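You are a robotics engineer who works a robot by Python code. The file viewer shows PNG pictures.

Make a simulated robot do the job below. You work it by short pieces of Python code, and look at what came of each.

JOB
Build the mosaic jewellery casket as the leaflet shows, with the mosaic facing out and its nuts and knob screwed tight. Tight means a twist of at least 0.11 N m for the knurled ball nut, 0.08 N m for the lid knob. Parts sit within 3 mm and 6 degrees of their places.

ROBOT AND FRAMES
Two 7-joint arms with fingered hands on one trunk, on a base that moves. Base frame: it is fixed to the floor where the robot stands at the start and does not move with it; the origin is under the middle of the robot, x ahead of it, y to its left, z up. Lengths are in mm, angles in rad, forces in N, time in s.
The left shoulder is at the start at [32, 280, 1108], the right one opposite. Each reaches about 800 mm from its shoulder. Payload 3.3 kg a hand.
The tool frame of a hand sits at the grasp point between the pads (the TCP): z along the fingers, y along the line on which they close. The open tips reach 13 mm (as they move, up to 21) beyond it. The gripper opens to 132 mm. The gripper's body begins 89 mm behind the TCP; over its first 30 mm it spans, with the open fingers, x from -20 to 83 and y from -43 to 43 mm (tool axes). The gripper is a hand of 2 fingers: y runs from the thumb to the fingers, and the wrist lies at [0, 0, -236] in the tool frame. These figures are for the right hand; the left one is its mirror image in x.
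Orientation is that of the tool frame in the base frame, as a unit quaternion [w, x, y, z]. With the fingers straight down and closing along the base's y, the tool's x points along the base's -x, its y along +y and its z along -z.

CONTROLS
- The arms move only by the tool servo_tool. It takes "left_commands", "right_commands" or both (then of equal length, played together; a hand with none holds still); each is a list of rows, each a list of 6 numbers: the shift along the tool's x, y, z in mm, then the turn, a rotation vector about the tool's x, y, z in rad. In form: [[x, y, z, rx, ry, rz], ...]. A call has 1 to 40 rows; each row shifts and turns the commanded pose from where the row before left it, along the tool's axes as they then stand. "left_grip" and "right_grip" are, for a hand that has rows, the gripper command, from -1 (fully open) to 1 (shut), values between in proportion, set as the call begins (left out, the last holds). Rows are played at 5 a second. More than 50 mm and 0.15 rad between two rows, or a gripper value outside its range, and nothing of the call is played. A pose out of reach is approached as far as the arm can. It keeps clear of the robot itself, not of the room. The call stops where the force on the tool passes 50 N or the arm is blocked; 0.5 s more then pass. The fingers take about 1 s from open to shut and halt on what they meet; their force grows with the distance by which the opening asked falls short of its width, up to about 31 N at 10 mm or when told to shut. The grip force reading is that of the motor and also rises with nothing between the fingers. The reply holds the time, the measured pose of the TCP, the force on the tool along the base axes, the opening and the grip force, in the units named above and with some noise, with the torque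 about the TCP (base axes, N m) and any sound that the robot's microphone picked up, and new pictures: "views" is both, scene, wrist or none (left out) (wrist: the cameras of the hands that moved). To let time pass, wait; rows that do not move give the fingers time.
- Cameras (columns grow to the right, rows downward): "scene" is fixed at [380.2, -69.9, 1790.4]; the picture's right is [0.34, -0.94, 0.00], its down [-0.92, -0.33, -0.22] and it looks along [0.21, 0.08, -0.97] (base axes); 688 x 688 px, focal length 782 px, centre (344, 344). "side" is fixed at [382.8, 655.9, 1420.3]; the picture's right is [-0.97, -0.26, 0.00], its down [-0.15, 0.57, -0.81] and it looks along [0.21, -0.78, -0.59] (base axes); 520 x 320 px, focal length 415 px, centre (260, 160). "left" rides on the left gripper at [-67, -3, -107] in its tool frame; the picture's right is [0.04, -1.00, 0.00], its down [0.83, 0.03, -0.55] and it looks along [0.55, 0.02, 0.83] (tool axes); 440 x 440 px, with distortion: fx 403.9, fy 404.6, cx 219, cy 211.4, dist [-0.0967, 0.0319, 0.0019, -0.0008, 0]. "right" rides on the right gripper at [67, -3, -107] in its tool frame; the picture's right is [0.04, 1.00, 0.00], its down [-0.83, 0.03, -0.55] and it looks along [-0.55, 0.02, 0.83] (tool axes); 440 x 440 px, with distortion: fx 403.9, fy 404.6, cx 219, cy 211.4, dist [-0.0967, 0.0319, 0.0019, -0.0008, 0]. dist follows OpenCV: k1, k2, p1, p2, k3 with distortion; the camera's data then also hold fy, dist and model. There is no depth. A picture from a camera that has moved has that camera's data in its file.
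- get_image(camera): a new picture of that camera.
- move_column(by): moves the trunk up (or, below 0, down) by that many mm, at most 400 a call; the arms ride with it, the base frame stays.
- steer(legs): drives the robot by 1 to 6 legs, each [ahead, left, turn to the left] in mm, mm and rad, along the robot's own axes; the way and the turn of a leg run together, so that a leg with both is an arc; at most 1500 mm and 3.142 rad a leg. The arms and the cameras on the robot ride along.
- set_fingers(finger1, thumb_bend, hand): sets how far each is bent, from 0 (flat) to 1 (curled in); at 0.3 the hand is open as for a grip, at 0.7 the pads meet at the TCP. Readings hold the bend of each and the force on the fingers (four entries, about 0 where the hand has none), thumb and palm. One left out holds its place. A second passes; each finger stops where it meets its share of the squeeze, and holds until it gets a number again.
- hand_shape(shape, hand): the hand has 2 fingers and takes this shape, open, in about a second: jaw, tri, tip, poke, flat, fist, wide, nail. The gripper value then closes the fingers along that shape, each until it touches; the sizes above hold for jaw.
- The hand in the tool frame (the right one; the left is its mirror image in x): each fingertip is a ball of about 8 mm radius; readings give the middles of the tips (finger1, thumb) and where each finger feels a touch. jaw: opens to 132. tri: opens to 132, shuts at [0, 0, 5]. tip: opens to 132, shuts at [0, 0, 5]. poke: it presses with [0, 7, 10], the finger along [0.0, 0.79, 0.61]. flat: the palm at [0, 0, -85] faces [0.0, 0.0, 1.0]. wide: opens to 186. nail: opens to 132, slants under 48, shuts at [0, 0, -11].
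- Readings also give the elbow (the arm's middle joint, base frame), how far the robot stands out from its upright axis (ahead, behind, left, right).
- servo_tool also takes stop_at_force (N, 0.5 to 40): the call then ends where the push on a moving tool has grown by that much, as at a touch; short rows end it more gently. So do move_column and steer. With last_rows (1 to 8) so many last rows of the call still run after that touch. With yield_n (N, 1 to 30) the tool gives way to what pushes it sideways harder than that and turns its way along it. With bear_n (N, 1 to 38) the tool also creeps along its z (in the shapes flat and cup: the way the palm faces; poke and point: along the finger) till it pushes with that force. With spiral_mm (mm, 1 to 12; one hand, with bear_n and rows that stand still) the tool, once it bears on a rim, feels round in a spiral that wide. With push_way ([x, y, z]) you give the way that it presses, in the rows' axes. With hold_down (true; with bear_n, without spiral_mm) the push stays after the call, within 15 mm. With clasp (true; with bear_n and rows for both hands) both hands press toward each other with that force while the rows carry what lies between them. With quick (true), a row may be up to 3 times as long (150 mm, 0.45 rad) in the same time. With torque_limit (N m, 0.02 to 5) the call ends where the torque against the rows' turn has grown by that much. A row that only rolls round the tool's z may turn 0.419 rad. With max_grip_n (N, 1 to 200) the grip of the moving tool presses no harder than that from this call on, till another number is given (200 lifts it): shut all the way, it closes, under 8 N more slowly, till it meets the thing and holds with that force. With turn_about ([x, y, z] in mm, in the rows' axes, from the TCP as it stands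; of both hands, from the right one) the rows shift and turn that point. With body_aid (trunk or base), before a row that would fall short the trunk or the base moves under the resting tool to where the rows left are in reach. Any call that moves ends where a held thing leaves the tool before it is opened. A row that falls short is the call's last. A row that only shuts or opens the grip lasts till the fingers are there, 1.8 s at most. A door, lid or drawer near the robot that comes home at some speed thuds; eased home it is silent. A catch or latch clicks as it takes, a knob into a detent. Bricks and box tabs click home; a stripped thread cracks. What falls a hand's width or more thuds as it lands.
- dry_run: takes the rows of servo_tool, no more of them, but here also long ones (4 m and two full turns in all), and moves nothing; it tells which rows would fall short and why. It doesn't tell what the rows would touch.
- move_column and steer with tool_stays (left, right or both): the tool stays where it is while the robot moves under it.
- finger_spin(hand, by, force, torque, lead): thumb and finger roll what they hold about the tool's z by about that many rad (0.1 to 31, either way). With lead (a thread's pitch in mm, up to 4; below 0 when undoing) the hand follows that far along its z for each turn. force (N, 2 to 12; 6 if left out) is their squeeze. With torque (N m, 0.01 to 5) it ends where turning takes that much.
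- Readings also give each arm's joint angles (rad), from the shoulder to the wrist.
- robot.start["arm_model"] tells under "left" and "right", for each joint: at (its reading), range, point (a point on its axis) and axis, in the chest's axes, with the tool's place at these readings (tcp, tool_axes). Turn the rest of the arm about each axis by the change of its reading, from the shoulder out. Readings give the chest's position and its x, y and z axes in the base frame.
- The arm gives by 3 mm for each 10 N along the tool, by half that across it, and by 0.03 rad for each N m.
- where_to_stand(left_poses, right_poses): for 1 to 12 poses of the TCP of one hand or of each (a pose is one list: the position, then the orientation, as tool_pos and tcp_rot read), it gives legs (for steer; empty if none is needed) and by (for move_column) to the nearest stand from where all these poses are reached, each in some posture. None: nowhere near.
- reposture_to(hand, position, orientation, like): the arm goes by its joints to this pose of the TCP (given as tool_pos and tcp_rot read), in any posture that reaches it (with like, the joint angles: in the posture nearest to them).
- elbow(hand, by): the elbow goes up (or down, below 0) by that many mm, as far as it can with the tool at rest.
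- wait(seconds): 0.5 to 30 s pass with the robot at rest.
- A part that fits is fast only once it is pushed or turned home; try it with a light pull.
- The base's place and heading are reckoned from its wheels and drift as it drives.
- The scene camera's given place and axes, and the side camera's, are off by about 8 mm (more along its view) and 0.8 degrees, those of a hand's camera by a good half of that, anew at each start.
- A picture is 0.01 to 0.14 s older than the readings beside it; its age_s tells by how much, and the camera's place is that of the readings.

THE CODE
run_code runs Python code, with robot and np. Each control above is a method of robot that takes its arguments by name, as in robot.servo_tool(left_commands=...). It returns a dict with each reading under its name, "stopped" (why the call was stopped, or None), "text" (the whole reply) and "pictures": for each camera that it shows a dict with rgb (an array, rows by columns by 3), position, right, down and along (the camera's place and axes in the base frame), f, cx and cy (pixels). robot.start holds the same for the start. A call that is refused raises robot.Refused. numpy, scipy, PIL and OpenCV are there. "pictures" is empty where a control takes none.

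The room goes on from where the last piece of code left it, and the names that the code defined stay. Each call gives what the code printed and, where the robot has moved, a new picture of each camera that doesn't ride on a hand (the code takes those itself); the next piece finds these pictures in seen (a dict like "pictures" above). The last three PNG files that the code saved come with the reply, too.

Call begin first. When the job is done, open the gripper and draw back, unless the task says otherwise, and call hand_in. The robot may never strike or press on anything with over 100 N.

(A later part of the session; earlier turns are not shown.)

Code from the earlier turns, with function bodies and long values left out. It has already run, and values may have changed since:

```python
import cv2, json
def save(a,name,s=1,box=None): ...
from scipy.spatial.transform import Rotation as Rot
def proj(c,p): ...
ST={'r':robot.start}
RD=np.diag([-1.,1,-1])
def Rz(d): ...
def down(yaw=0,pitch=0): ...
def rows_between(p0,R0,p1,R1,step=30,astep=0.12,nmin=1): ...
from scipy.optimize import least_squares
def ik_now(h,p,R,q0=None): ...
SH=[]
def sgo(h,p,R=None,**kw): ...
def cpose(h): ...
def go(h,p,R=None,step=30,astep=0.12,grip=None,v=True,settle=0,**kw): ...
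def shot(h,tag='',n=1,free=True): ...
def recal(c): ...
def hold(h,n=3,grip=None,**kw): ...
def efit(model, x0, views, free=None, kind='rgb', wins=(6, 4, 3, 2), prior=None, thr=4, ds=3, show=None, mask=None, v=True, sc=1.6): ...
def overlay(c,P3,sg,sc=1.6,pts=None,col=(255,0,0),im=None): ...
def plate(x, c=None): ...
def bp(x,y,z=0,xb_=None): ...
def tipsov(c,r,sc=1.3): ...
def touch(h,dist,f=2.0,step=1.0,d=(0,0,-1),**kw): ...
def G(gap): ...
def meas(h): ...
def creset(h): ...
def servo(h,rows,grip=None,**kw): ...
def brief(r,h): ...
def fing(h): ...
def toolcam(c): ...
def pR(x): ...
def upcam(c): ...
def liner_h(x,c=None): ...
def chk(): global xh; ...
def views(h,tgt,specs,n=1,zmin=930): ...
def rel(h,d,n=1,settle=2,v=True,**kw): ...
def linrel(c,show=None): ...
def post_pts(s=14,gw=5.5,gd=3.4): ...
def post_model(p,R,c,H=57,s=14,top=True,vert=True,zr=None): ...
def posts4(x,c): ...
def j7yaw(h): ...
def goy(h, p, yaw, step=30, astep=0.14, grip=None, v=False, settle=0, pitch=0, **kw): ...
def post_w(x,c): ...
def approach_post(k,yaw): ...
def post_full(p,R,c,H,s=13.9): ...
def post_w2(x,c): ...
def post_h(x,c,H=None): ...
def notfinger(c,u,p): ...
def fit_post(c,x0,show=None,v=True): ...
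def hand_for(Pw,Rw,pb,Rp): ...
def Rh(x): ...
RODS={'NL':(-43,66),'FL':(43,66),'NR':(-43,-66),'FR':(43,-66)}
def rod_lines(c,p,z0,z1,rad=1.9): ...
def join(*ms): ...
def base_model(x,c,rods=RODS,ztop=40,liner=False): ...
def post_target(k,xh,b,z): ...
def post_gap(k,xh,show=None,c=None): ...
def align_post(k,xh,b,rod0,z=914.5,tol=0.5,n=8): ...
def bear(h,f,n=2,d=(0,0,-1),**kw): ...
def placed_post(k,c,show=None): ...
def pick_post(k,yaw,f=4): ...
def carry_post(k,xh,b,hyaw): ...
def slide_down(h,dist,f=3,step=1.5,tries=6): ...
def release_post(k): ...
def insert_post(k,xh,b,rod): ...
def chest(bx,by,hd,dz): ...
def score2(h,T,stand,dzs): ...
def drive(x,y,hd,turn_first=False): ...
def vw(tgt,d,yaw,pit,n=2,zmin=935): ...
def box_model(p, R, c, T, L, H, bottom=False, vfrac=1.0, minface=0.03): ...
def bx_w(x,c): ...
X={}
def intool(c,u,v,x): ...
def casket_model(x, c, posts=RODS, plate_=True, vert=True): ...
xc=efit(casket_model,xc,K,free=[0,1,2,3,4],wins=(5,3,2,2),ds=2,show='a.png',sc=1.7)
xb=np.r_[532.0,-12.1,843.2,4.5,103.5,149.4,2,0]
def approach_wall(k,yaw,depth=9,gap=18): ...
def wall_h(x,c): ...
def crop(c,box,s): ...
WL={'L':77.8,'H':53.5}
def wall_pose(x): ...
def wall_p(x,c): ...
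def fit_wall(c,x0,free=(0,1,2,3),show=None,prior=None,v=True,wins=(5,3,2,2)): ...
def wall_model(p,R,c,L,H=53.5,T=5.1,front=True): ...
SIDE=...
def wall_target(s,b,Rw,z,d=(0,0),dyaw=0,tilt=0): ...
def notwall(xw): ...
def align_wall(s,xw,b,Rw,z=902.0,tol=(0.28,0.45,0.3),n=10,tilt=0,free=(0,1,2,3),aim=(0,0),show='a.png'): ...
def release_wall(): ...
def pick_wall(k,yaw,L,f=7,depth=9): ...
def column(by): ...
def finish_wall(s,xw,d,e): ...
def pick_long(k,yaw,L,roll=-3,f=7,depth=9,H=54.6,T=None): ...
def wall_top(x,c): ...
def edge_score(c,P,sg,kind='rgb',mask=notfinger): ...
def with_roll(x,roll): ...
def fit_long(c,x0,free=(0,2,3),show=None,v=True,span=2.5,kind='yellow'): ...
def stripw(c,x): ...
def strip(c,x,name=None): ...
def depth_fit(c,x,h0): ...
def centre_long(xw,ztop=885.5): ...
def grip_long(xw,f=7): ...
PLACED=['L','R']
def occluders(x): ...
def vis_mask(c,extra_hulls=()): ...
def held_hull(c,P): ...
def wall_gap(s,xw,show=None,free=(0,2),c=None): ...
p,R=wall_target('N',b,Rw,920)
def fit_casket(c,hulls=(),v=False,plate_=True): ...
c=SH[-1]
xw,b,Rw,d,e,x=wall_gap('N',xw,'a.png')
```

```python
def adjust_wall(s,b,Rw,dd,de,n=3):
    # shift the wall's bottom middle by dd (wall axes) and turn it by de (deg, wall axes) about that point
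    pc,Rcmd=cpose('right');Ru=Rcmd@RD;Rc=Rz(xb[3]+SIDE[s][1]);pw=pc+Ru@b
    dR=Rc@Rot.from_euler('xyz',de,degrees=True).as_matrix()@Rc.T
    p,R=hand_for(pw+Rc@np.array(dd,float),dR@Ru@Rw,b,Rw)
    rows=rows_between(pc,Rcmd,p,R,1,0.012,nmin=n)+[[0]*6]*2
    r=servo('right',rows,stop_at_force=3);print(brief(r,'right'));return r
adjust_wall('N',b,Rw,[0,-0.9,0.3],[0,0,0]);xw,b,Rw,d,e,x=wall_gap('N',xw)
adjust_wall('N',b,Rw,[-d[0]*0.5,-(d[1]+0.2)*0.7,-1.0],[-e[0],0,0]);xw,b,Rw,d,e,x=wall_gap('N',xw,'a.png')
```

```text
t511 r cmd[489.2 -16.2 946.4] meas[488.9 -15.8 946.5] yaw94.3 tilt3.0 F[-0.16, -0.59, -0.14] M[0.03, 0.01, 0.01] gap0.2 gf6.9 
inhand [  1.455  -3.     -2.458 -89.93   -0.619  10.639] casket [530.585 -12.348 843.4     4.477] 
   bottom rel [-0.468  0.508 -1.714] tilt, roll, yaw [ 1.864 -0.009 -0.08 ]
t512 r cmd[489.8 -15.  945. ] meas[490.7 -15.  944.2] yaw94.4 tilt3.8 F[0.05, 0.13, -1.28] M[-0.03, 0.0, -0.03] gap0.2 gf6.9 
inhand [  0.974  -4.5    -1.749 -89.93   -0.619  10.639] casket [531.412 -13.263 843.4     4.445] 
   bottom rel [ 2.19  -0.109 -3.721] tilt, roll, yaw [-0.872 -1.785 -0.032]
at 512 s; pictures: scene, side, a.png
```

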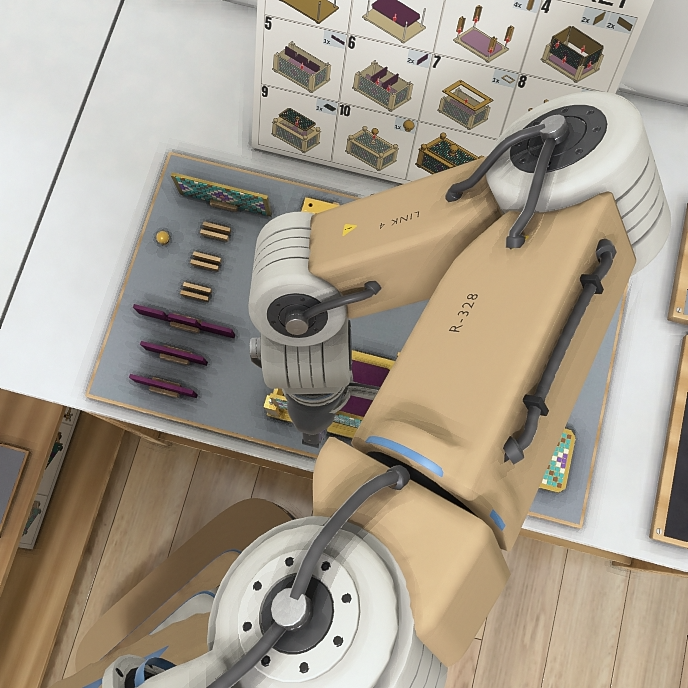

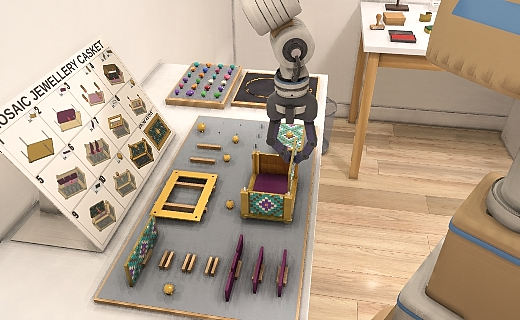

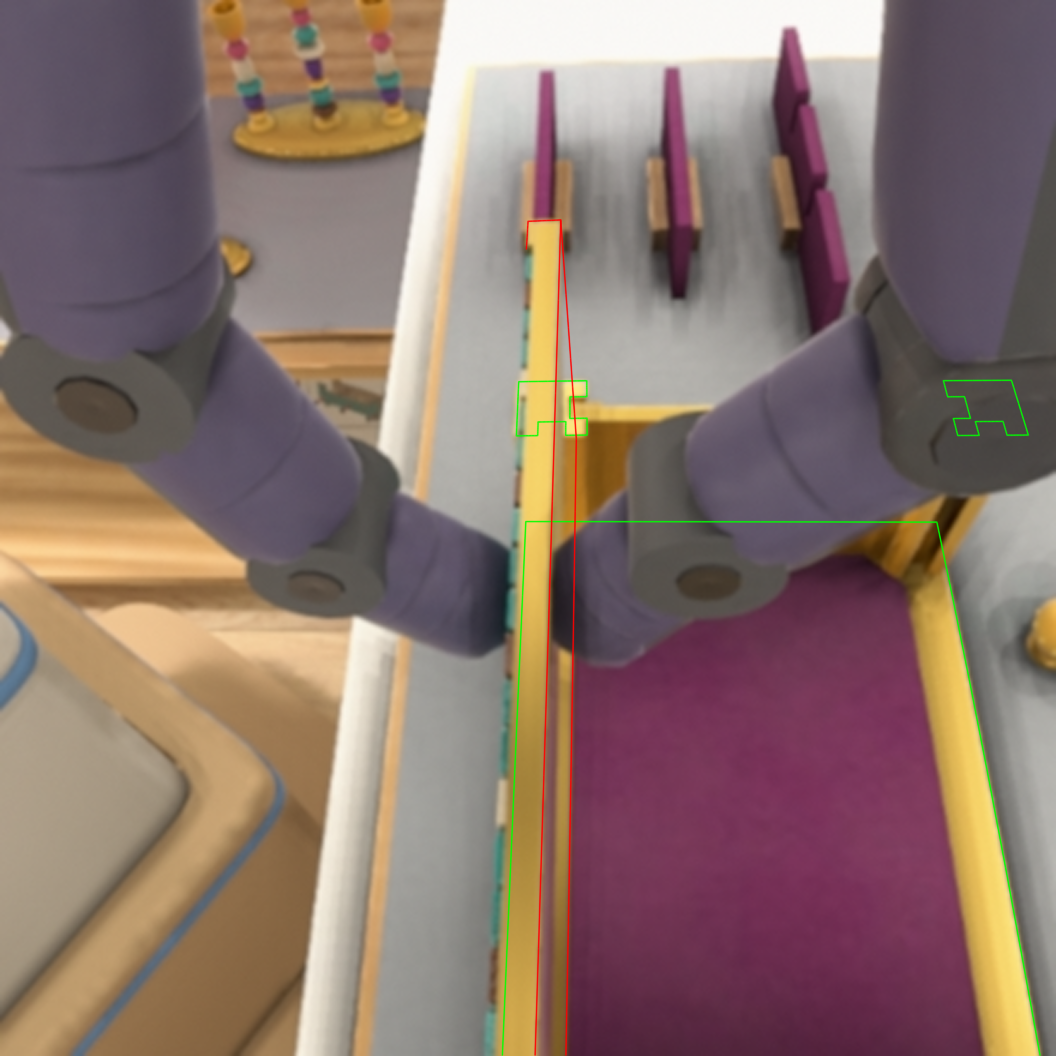

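```python
def wall_gap(s,xw,show=None,free=(0,2),c=None,span=0.9):
    c=c or shot('right',n=3);xw,b,Rw=fit_long(c,xw,free=free,v=False,span=span)
    x=fit_casket(c,[held_hull(c,wall_p(xw,upcam(c))[0][:8])])
    Ru=c['Rt']@RD;pw=c['tcp']+Ru@b;Rc=Rz(x[3]+SIDE[s][1]);d=Rc.T@(pw-bp(*SIDE[s][0],x[4],x))
    e=Rot.from_matrix(Rc.T@Ru@Rw).as_euler('xyz',degrees=True)
    print('inhand',xw,'casket',x[:4],'\n   bottom rel',d,'tilt, roll, yaw',e)
    if show:
        im=overlay(c,*casket_model(x,c,vert=False),sc=2.4,col=(0,255,0));save(overlay(upcam(c),*wall_p(xw,upcam(c)),sc=2.4,im=im),show)
    return xw,b,Rw,d,e,x
xw,b,Rw,d,e,x=wall_gap('N',with_roll(xw,-2.4),c=SH[-1])
xw,b,Rw,d,e,x=finish_wall('N',xw,d,e)
```

```text
inhand [  1.42   -2.1    -1.742 -89.93   -0.619  10.639] casket [531.415 -13.301 843.4     4.445] 
   bottom rel [-0.096 -0.07  -3.718] tilt, roll, yaw [-0.876  0.615 -0.068]
t519 r cmd[490.1 -15.6 895.5] meas[491.1 -16.1 894.3] yaw94.4 tilt3.8 F[-0.5, -0.5, -0.8] M[-0.03, 0.02, 0.0] gap0.2 gf7.3 
t521 r cmd[491.4 -15.6 893.4] meas[491.4 -15.6 893.4] yaw94.4 tilt3.8 F[-0.18, 0.07, 1.59] M[0.01, 0.0, 0.02] gap0.2 gf7.2 
   tips [[0.8, 8.7, 4.8], [-0.8, -8.4, 4.2]] touch [[-0.2, 2.5, 4.9], [-0.7, -2.1, 5.4]] ff [7.3, 0.0, 0.1, 0.0, 7.0, 0.1]
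inhand [  1.571  -3.     -2.448 -89.93   -0.619  10.639] casket [531.887 -12.052 843.4     4.442] 
   bottom rel [  0.714  -1.443 -54.802] tilt, roll, yaw [-0.279 -0.226  0.06 ]
at 521 s; pictures: scene, side, a.png
```

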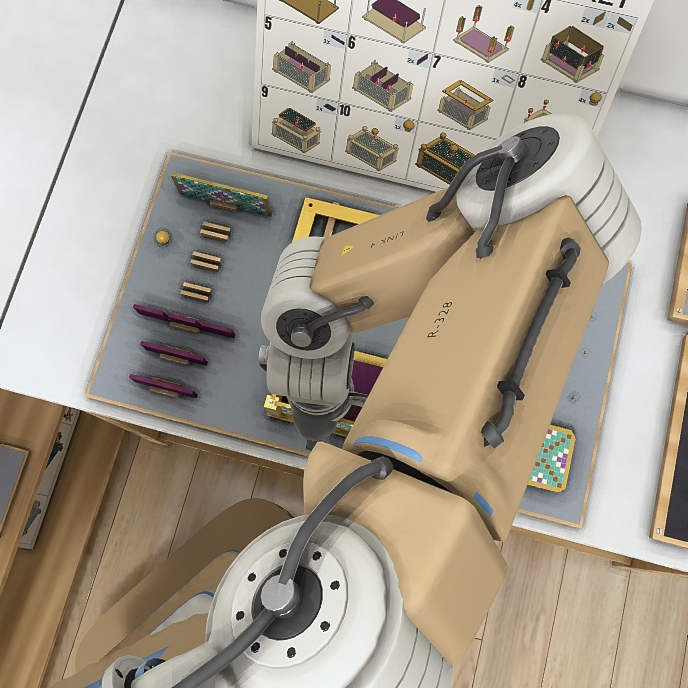

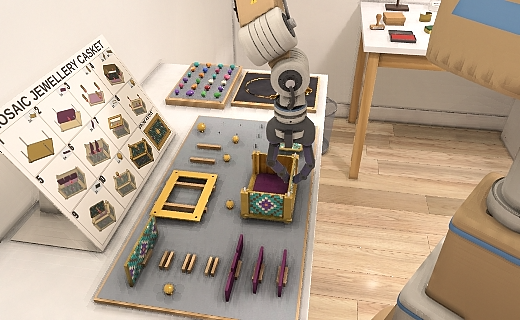

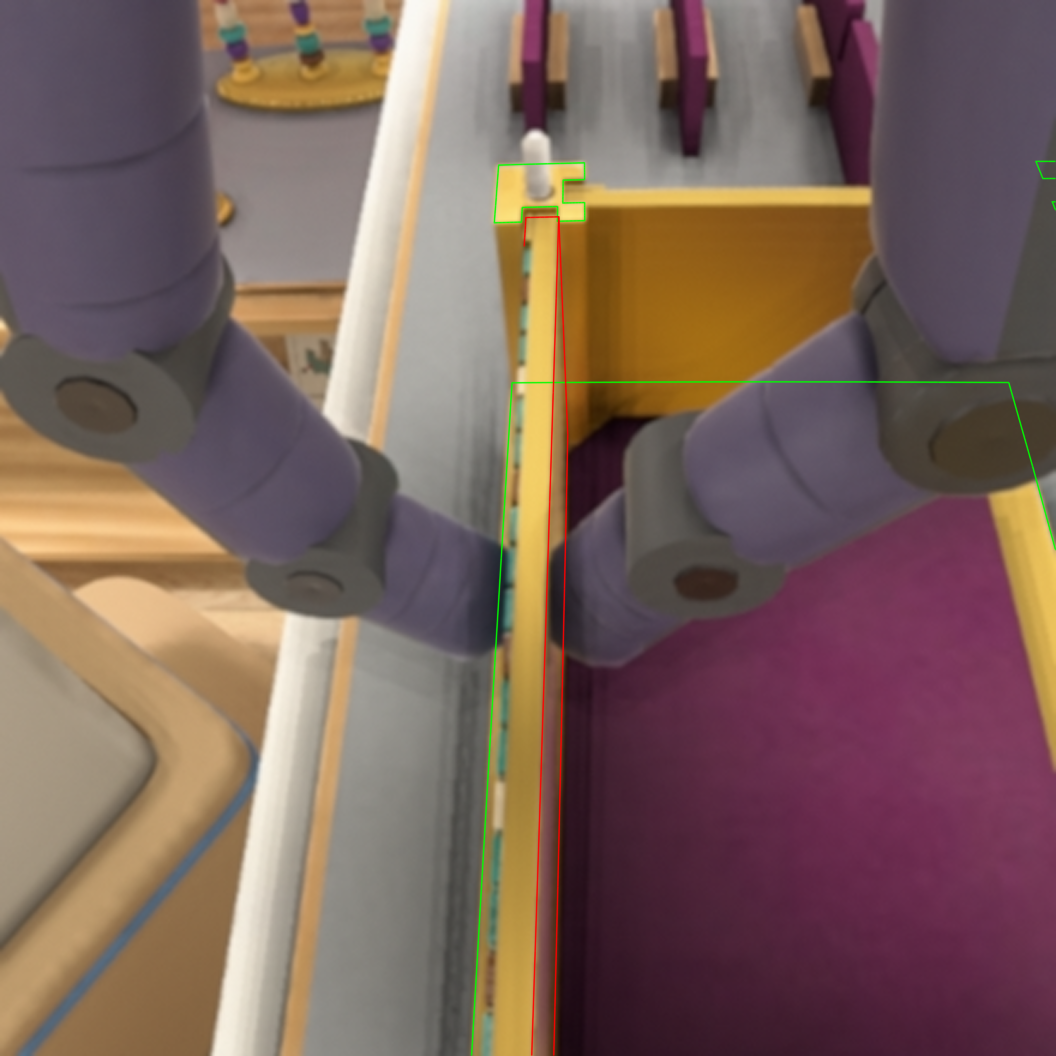

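```python
release_wall();PLACED.append('N')
goy('right',[590,60,1010],94.5);column(-60)
q=ST['r']['right_joint angles'];print(q)
for p,yaws in [([716.5,207.5,881],[94.5,-85.5]),([716.5,207.5,965],[94.5,-85.5]),([575,-9,968],[274.5,94.5]),([575,-9,894],[274.5,94.5])]:
    qq,e,mg,el=ik_now('right',p,down(94.5),q)
    print(p,qq,e,mg,[round(qq[6]-np.radians(y-94.5),2) for y in yaws])
```

```text
column None [76.4, 29.0, 1330.3]
[1.065, 1.283, -1.26, 2.0, -1.459, -0.201, 0.098]
[716.5, 207.5, 881] [ 1.354  0.437 -2.331  0.411 -0.934  0.64  -0.314] 1.7053025658242404e-13 0.23485336466409468 [np.float64(-0.31), np.float64(2.83)]
[716.5, 207.5, 965] [ 1.547  0.587 -1.997  0.621 -1.284  0.339 -0.499] 1.3923737144427707e-13 0.1820195249306218 [np.float64(-0.5), np.float64(2.64)]
[575, -9, 968] [ 1.049  1.53  -1.308  2.235 -1.377 -0.178  0.098] 2.666192676669783e-13 0.08924044395832897 [np.float64(-3.04), np.float64(0.1)]
[575, -9, 894] [ 0.814  1.436 -1.362  2.055 -1.119 -0.33  -0.055] 1.530555893832145e-13 0.347439195595723 [np.float64(-3.2), np.float64(-0.05)]
at 528 s; pictures: scene, side
```

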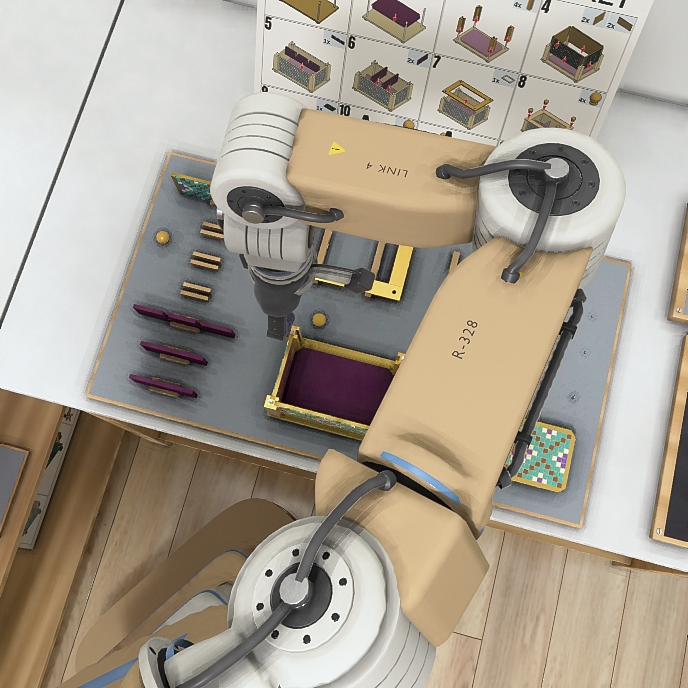

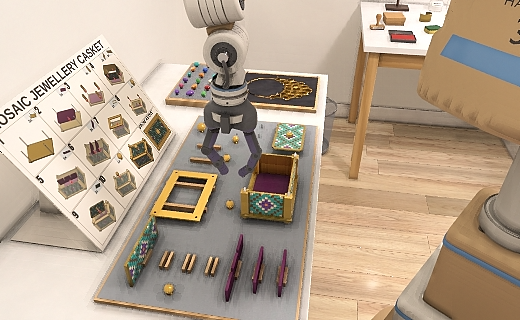

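```python
go('right',[650,140,965],down(10),v=False);sgo('right',[714,205,960],down(-85.5));print(ST['r']['right_joint angles'])
X['longA'][:4]=[716.5,207.0,885.5,4.5]
xk=pick_long('longA',-85.5,123.7);print(ST['r']['right_joint angles'])
c3=shot('right',n=3)
xw,b,Rw=fit_long(c3,np.array([0.6,-3,0,90,0,885.5+5-c3['tcp'][2]]),free=(0,3,4),show='a.png',span=1.5);print(strip(c3,xw,'b.png'))
```

```text
t535 r cmd[713.8 205.4 960.4] meas[713.5 206.1 961.2] yaw-85.2 tilt0.2 F[0.6, -0.3, 1.2] M[-0.02, 0.01, 0.02] gap17.8 gf0.1 
[1.527, 0.644, -1.881, 0.7, -1.318, 0.23, 2.642]
fit [718.476 204.749 885.5     4.534   4.151 122.612  55.   ] n [262] med res 0.15
t540 r cmd[716.6 206.  881.3] meas[716.3 206.9 880.5] yaw-85.3 tilt3.1 F[0.33, 0.14, -0.09] M[-0.01, -0.02, 0.02] gap17.8 gf0.0 
   tips [[-0.3, 17.3, 4.7], [-0.4, -17.6, 4.7]] touch None ff [0.1, 0.1, 0.0, 0.0, 0.0, 0.0]
[1.328, 0.562, -1.878, 0.552, -1.119, 0.202, 2.632]
fit [ 0.799 -2.7    0.    89.678  1.432  9.721] top [1.432 1.257 4.71 ] bottom [  1.432  -1.315 -49.829] scores [2.2 3.3 4.1 4.4 4.2 3.6 3. ]
(np.float64(0.9149133031168465), np.float64(2.800000000000005))
at 540 s; pictures: scene, side, a.png, b.png
```

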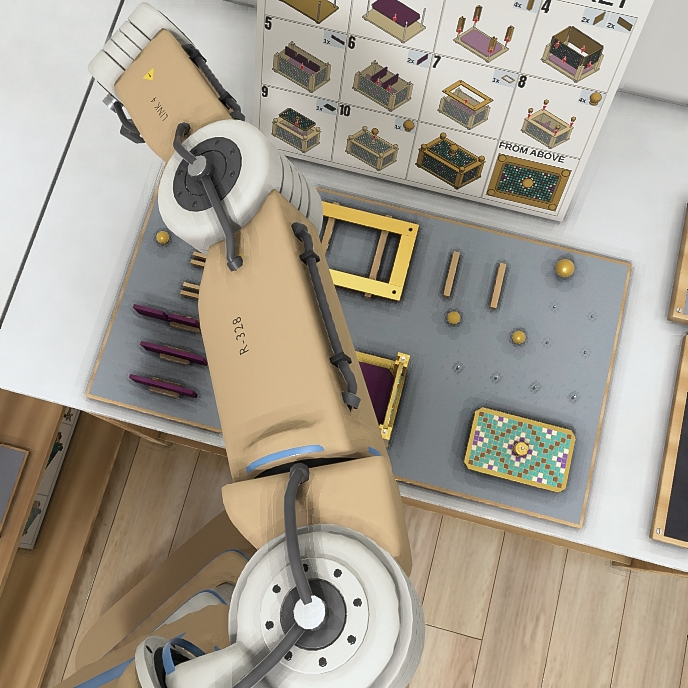

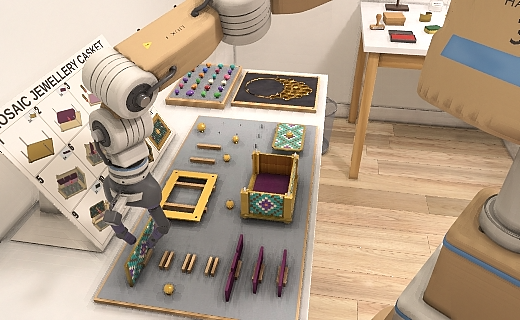

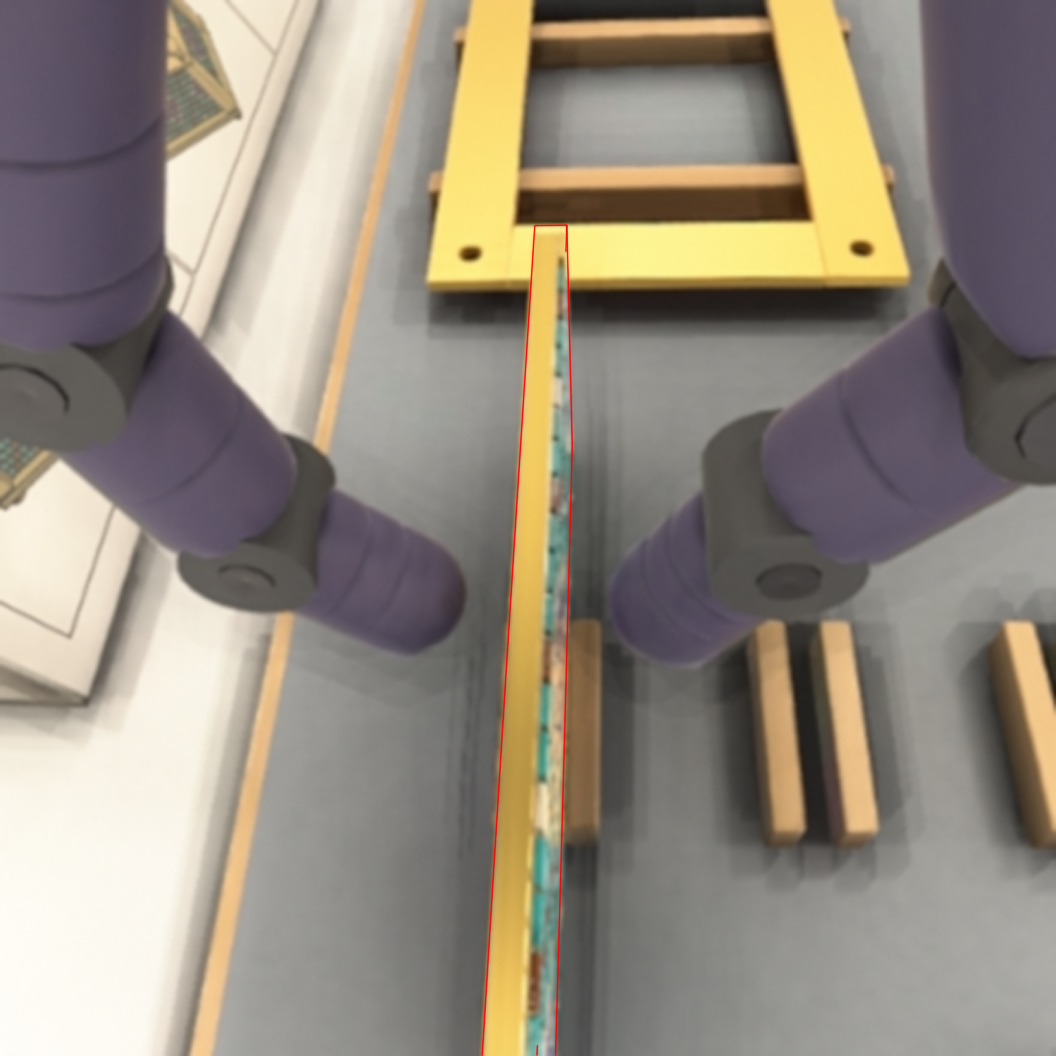

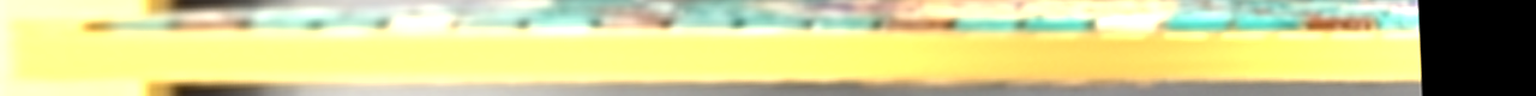

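```python
rel('right',cpose('right')[1]@RD@np.array([-0.8,0,0]),v=False)
c3=shot('right',n=3);x=np.array([0.8,-2.9,0,89.8,-0.5,885.5+5-c3['tcp'][2]]);x,b,Rw=fit_long(c3,x,free=(0,3),span=1);s=strip(c3,x);print(s);x[4]-=s[1]
r=hold('right',12,grip=1,max_grip_n=7);fing('right')
rel('right',[0,0,12],6,stop_at_force=8);rel('right',[0,0,66],6);fing('right');c=shot('right',n=3)
xw,b,Rw=fit_long(c,x,free=(0,2,3),show='a.png',span=1.5);print(strip(c,xw))
for h_ in [9.3,10,10.7]:
    y=xw.copy();y[2]=0;y[5]=h_;y,_,_=fit_long(c,y,free=(0,3,4),span=1,v=False);print(y,strip(c,y))
```

```text
fit [ 0.596 -2.7    0.    89.682 -0.5    8.856] top [-0.5    1.014  3.846] bottom [ -0.5    -1.558 -50.694] scores [2.4 3.4 4.2 4.4 4.1 3.5]
(np.float64(0.8897776879497129), np.float64(-0.2999999999999976))
t544 r cmd[716.5 206.9 881.4] meas[716.6 207.3 881.8] yaw-85.2 tilt3.1 F[-0.13, 0.01, -0.06] M[-0.01, 0.02, 0.0] gap0.1 gf6.4 
   tips [[0.1, 8.8, 4.0], [-0.7, -7.9, 4.6]] touch [[-0.3, 3.3, 4.6], [-0.3, -2.5, 5.0]] ff [7.1, 0.1, 0.1, 0.0, 7.1, 0.1]
t546 r cmd[716.4 207.  893.3] meas[715.8 208.1 892.7] yaw-85.4 tilt3.1 F[-0.57, -0.45, -0.96] M[-0.01, -0.01, -0.03] gap0.1 gf7.0 
t549 r cmd[716.5 207.3 959.2] meas[716.8 208.7 958.4] yaw-85.2 tilt3.1 F[0.07, 0.08, -1.08] M[0.0, 0.01, 0.01] gap0.0 gf6.8 
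   tips [[0.1, 8.8, 4.0], [-0.7, -7.9, 4.6]] touch [[-0.4, 2.9, 4.8], [0.1, -1.6, 4.7]] ff [7.0, 0.0, 0.1, 0.1, 7.1, 0.0]
fit [ 1.173 -3.    -1.112 89.667 -0.2    8.856] top [-0.372  1.636  3.838] bottom [  0.686  -1.222 -50.677] scores [2.  3.  3.9 4.2 4.1 3.7 3.1]
(np.float64(0.9046426551571848), np.float64(2.6645352591003757e-15))
[ 1.153 -2.8    0.    89.727  0.602  9.3  ] (np.float64(0.9029707393903894), np.float64(1.0000000000000036))
[ 1.101 -2.7    0.    89.728 -0.275 10.   ] (np.float64(0.8961203383101048), np.float64(0.6000000000000032))
[ 1.034 -2.7    0.    89.727 -1.152 10.7  ] (np.float64(0.8859171166685135), np.float64(0.10000000000000275))
at 549 s; pictures: scene, side, a.png
```

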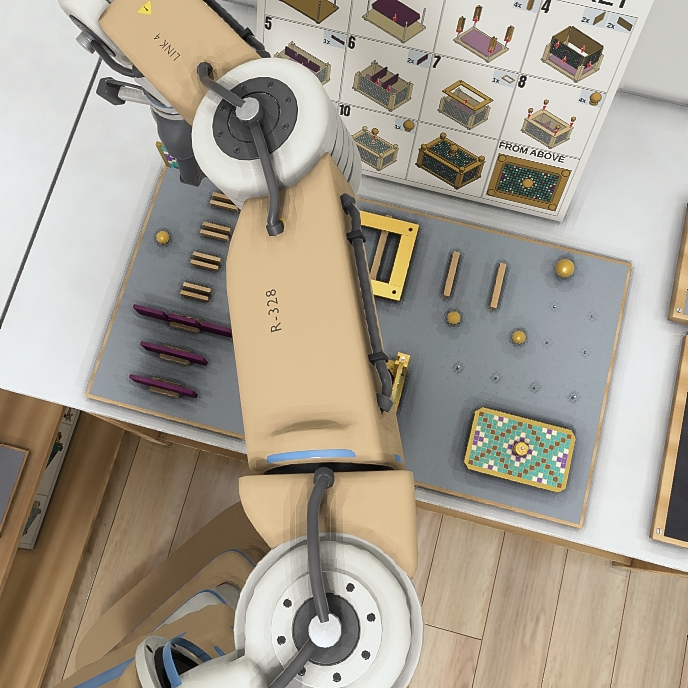

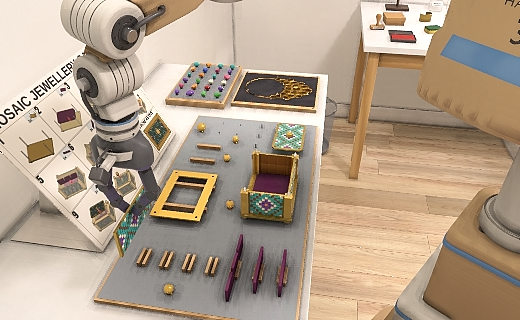

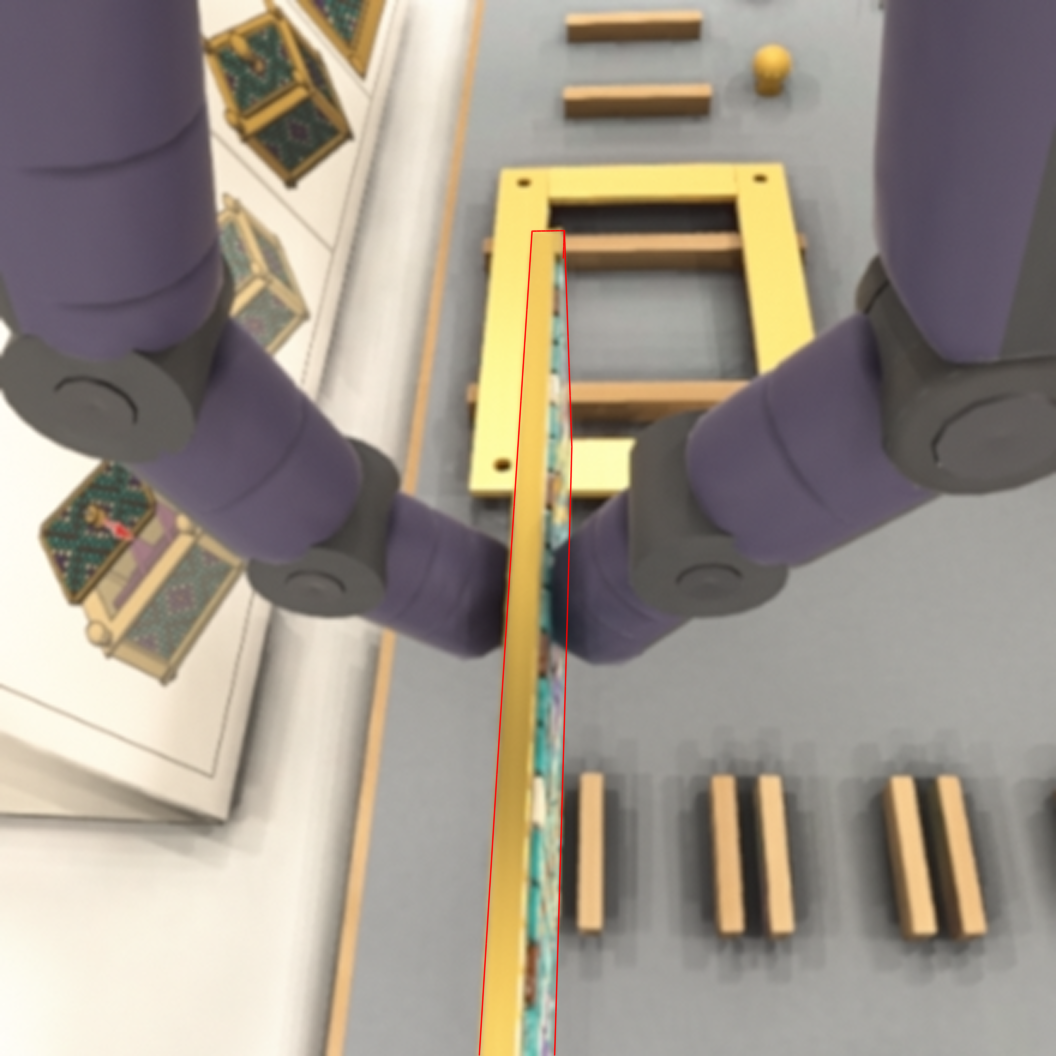

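```python
def tile_fit(c,x,TP=5.83,zt=-0.9):
    u=upcam(c);p,R=wall_pose(x);s=np.arange(-58,58,0.1)
    pts=np.stack([np.stack([np.full_like(s,xx),s,np.full_like(s,zt)],1)@R.T+p for xx in (-2.2,-2.0,-1.8)])
    uv=proj(u,pts.reshape(-1,3)).reshape(3,-1,2).astype(np.float32)
    pr=cv2.remap(np.ascontiguousarray(c['rgb']),uv[...,0],uv[...,1],cv2.INTER_CUBIC).astype(float).mean(0);ch=(pr[:,0]-pr[:,1])/pr.sum(1).clip(30)
    ob=[]
    for k in(-8,-5,-2,2,5,8):
        cs_=np.arange(-2,2.01,0.05)+k*TP;t=np.arange(-6,6.01,0.1);tm=1/(1+np.exp((np.abs(t)-TP/2)/0.4))
        sc_=[np.corrcoef(np.interp(c0+t,s,ch),tm)[0,1] for c0 in cs_];j=int(np.argmax(sc_))
        if sc_[j]>0.7: ob.append((np.array([-2,k*TP,zt]),proj(u,p+R@[-2,cs_[j],zt])))
    far=np.array([0,WL['L']/2*np.sign(R[0,1]),0]);ob.append((far,proj(u,p+R@far)))
    def f(y):
        z=x.copy();z[[2,4,5]]=y;p,R=wall_pose(z)
        return np.r_[[(proj(u,p+R@a)-b)[1]/0.4 for a,b in ob],(y[2]-x[5])/1.0]
    s_=least_squares(f,x[[2,4,5]]);z=x.copy();z[[2,4,5]]=s_.x;p,R=wall_pose(z)
    print('tile fit',z,'res',s_.fun,'sd',np.sqrt(np.diag(np.linalg.inv(s_.jac.T@s_.jac))),'bottom',p+R@[0,0,-WL['H']]);return z
y=xw.copy();y[5]=9.7;y[4]=-0.7;y,b,Rw=fit_long(c,y,free=(0,2,3),span=1,v=False);xw=tile_fit(c,y)
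xw,b,Rw=fit_long(c,xw,free=(0,2,3),span=1)
go('right',[660,150,972],down(-20),step=15,astep=0.1,v=False);go('right',[600,60,975],down(60),step=15,astep=0.1,v=False);column(40)
p,R=wall_target('F',b,Rw,920);go('right',[p[0],p[1]+20,990],R,step=15,astep=0.1,v=False);sgo('right',p,R,step=10,astep=0.05,settle=2)
xw,b,Rw,d,e,x=wall_gap('F',xw,'a.png',free=(0,2,3));tile_fit(SH[-1],xw)
```

```text
tile fit [ 1.135 -2.7   -0.916 89.69  -0.386  9.245] res [-0.648  0.472  0.194 -0.664  0.756 -0.337  0.27  -0.455] sd [0.28  0.183 0.329] bottom [  0.339  -1.002 -50.305]
fit [ 1.131 -3.    -0.862 89.681 -0.386  9.245] top [-0.524  1.615  4.226] bottom [  0.296  -1.243 -50.293] scores [2.5 3.5 4.1 4.2 3.9 3.3]
column None [77.6, 29.0, 1371.2]
t560 r cmd[575.9  -9.  970.4] meas[575.2  -9.5 970.6] yaw94.8 tilt3.1 F[-0.21, 0.42, -1.08] M[0.04, 0.0, -0.01] gap0.0 gf7.0 
inhand [ 1.498 -2.8   -0.892 89.767 -0.386  9.245] casket [533.563 -12.603 843.4     4.447] 
   bottom rel [ 2.846  0.365 20.996] tilt, roll, yaw [-0.101 -0.11   0.016]
tile fit [ 1.498 -2.8   -0.797 89.767 -0.386  9.221] res [ 0.262  0.832 -0.122 -0.316 -0.272  0.236 -0.616 -0.025] sd [0.28  0.184 0.33 ] bottom [  0.244  -0.718 -50.326]
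at 560 s; pictures: scene, side, a.png
```

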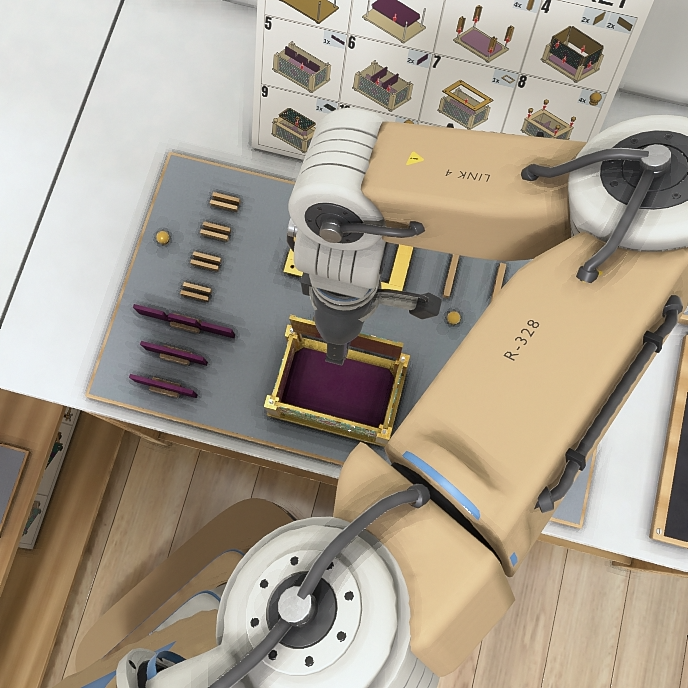

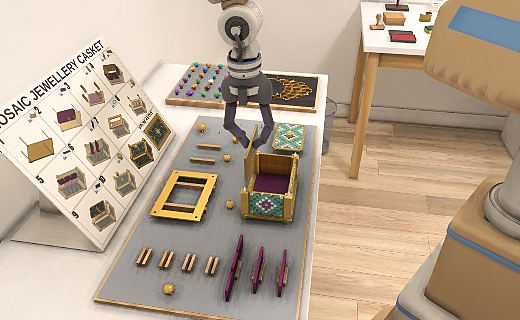

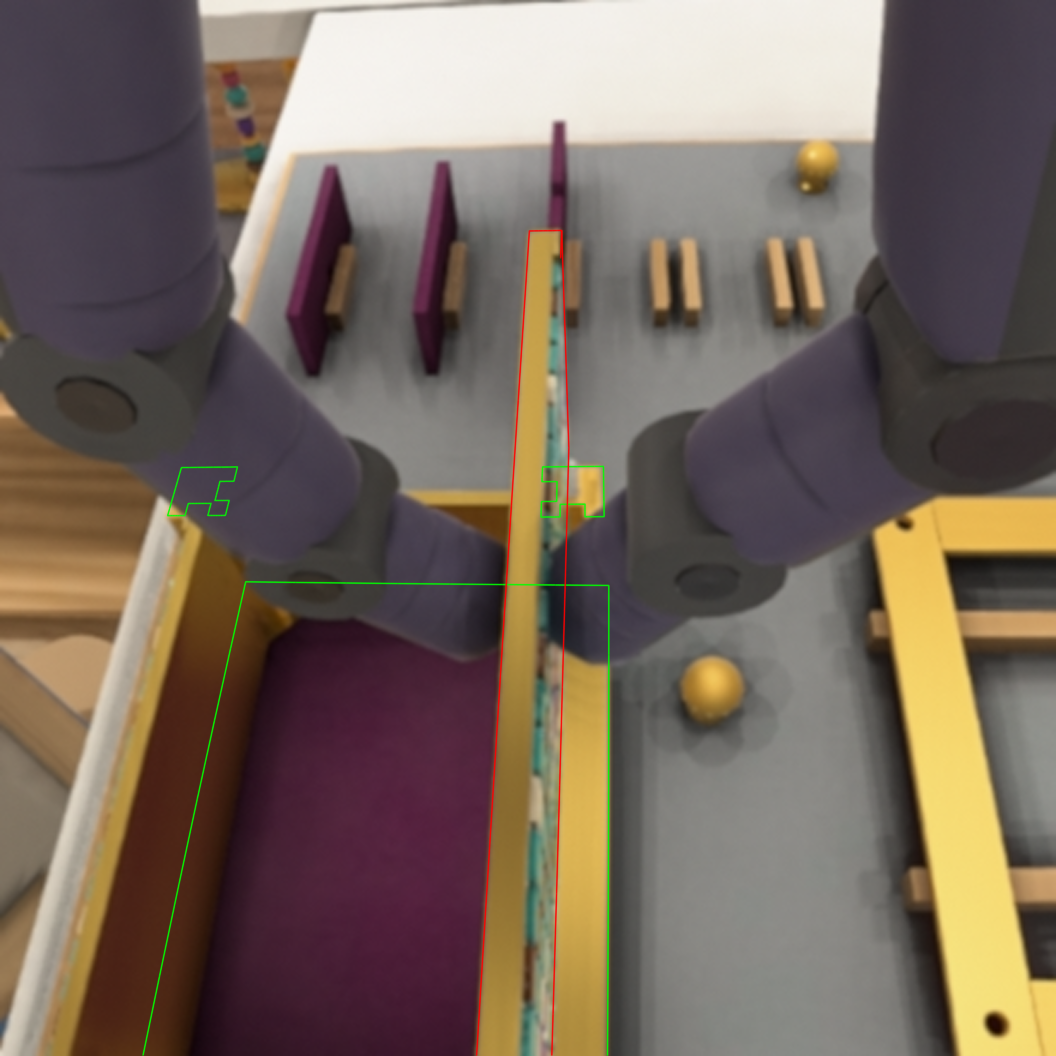

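```python
xw[3]=89.72
xw,b,Rw,d,e=align_wall('F',xw,b,Rw,z=903,free=(0,2),n=10,tol=(0.3,0.45,0.2))
if abs(d[0])<0.5:
    r=bear('right',2.0,13);fing('right')
    xw,b,Rw,d,e,x=wall_gap('F',xw,'a.png')
```

```text
inhand [ 1.479 -2.9   -1.182 89.72  -0.386  9.245] casket [530.931 -13.716 843.4     4.578] 
   bottom rel [ 0.27  -0.765  3.91 ] tilt, roll, yaw [-0.42  -0.081 -0.127]
inhand [ 1.467 -3.    -1.106 89.72  -0.386  9.245] casket [531.513 -12.846 843.4     4.623] 
   bottom rel [-0.807  0.009  4.497] tilt, roll, yaw [ 0.232  0.028 -0.171]
inhand [ 1.457 -3.    -1.17  89.72  -0.386  9.245] casket [531.42  -12.858 843.4     4.614] 
   bottom rel [-0.77  -0.068  4.482] tilt, roll, yaw [ 0.159  0.027 -0.168]
inhand [ 1.479 -2.9   -1.228 89.72  -0.386  9.245] casket [532.716 -12.832 843.4     4.613] 
   bottom rel [-0.083 -0.559  2.623] tilt, roll, yaw [ 0.038  0.078 -0.213]
inhand [ 1.48  -2.9   -1.213 89.72  -0.386  9.245] casket [532.734 -12.852 843.4     4.611] 
   bottom rel [-0.106 -0.515  2.707] tilt, roll, yaw [ 0.054  0.078 -0.21 ]
inhand [ 1.478 -2.9   -1.195 89.72  -0.386  9.245] casket [532.843 -12.822 843.4     4.617] 
   bottom rel [ 0.343 -0.329  2.714] tilt, roll, yaw [ 0.076  0.078 -0.216]
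inhand [ 1.476 -2.9   -1.214 89.72  -0.386  9.245] casket [532.208 -12.542 843.4     4.409] 
   bottom rel [0.543 1.091 4.237] tilt, roll, yaw [0.192 0.045 0.016]
inhand [ 1.477 -2.9   -1.183 89.72  -0.386  9.245] casket [532.202 -12.544 843.4     4.423] 
   bottom rel [0.513 1.023 4.162] tilt, roll, yaw [0.228 0.045 0.004]
inhand [ 1.461 -3.    -1.186 89.72  -0.386  9.245] casket [532.223 -12.549 843.4     4.422] 
   bottom rel [0.417 1.023 4.161] tilt, roll, yaw [0.222 0.148 0.   ]
inhand [ 1.466 -3.    -1.113 89.72  -0.386  9.245] casket [531.609 -12.858 843.4     4.575] 
   bottom rel [ 0.004 -0.045  3.907] tilt, roll, yaw [ 0.095  0.055 -0.196]
t571 r cmd[576.3  -8.7 946.8] meas[576.3  -8.7 946.8] yaw94.7 tilt3.2 F[0.19, 0.22, -0.86] M[-0.01, -0.01, 0.05] gap0.0 gf6.8 
   tips [[0.1, 8.8, 4.0], [-0.7, -7.9, 4.6]] touch [[0.2, 2.9, 5.3], [-0.7, -1.7, 4.7]] ff [6.9, 0.0, 0.0, 0.1, 6.9, 0.0]
inhand [ 1.543 -2.5    0.594 89.72  -0.386  9.245] casket [531.502 -13.074 843.4     4.574] 
   bottom rel [ 0.15   1.259 -2.722] tilt, roll, yaw [ 1.914 -0.408 -0.107]
at 571 s; pictures: scene, side, a.png
```

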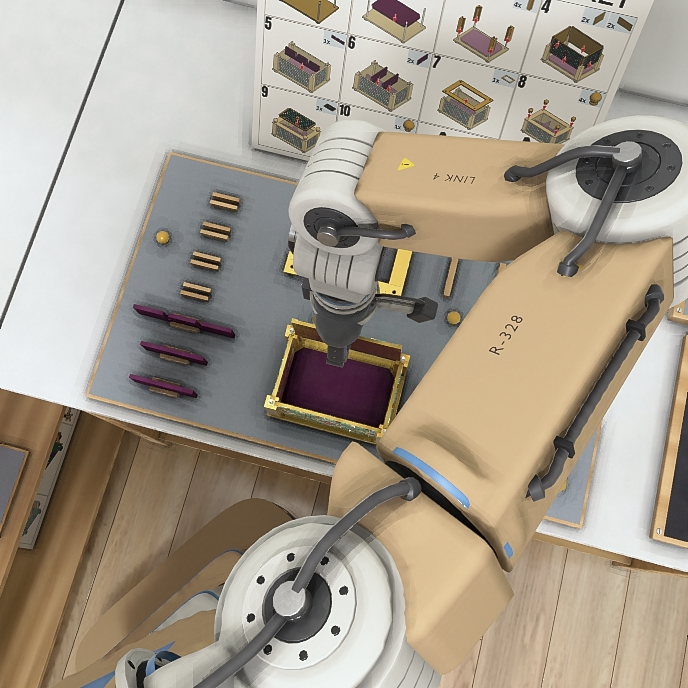

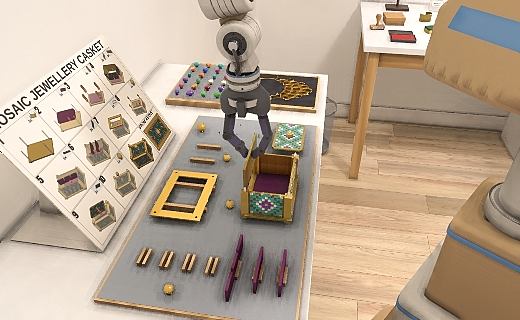

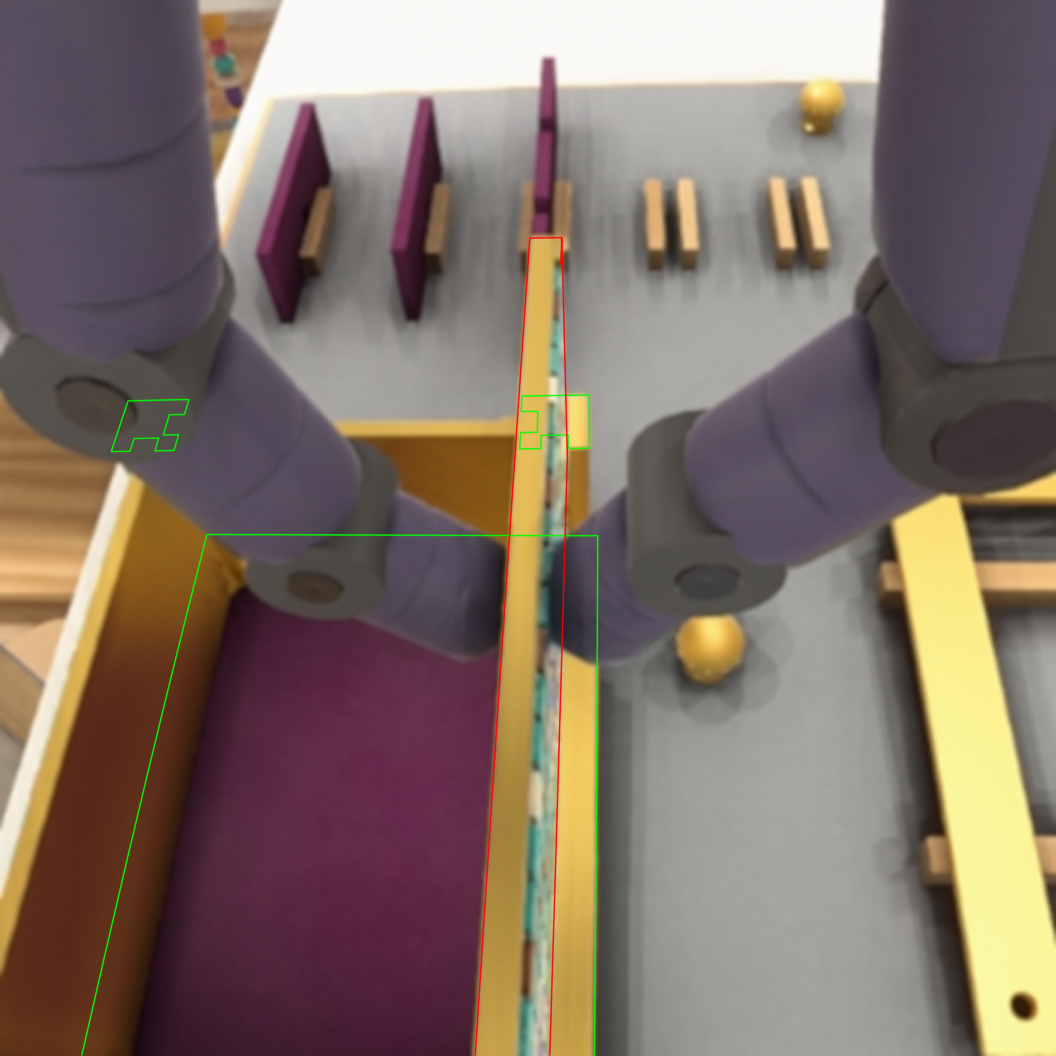

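```python
adjust_wall('F',b,Rw,[0,-1.3,0.4],[0,0,0]);xw,b,Rw,d,e,x=wall_gap('F',xw)
adjust_wall('F',b,Rw,[-d[0]*0.5,-(d[1]+0.2)*0.7,-1.0],[-e[0],0,0]);xw,b,Rw,d,e,x=wall_gap('F',xw,'a.png')
```

```text
t572 r cmd[576.5  -7.3 946.7] meas[576.8  -7.1 946.2] yaw94.7 tilt3.2 F[-0.58, 0.4, -0.58] M[0.02, 0.0, 0.01] gap0.0 gf6.9 
inhand [ 1.486 -2.9   -0.696 89.72  -0.386  9.245] casket [532.387 -12.578 843.4     4.518] 
   bottom rel [ 0.067 -0.939 -3.216] tilt, roll, yaw [ 0.574  0.046 -0.016]
t574 r cmd[576.5  -8.1 945.9] meas[576.3  -7.7 946.3] yaw95.3 tilt3.2 F[0.22, 0.18, -0.83] M[-0.01, 0.01, -0.02] gap0.0 gf6.6 
inhand [ 1.466 -3.1    5.343 89.72  -0.386  9.245] casket [532.412 -12.613 843.4     4.609] 
   bottom rel [ 0.439  4.153 -3.081] tilt, roll, yaw [6.257 0.023 0.692]
at 574 s; pictures: scene, side, a.png
```

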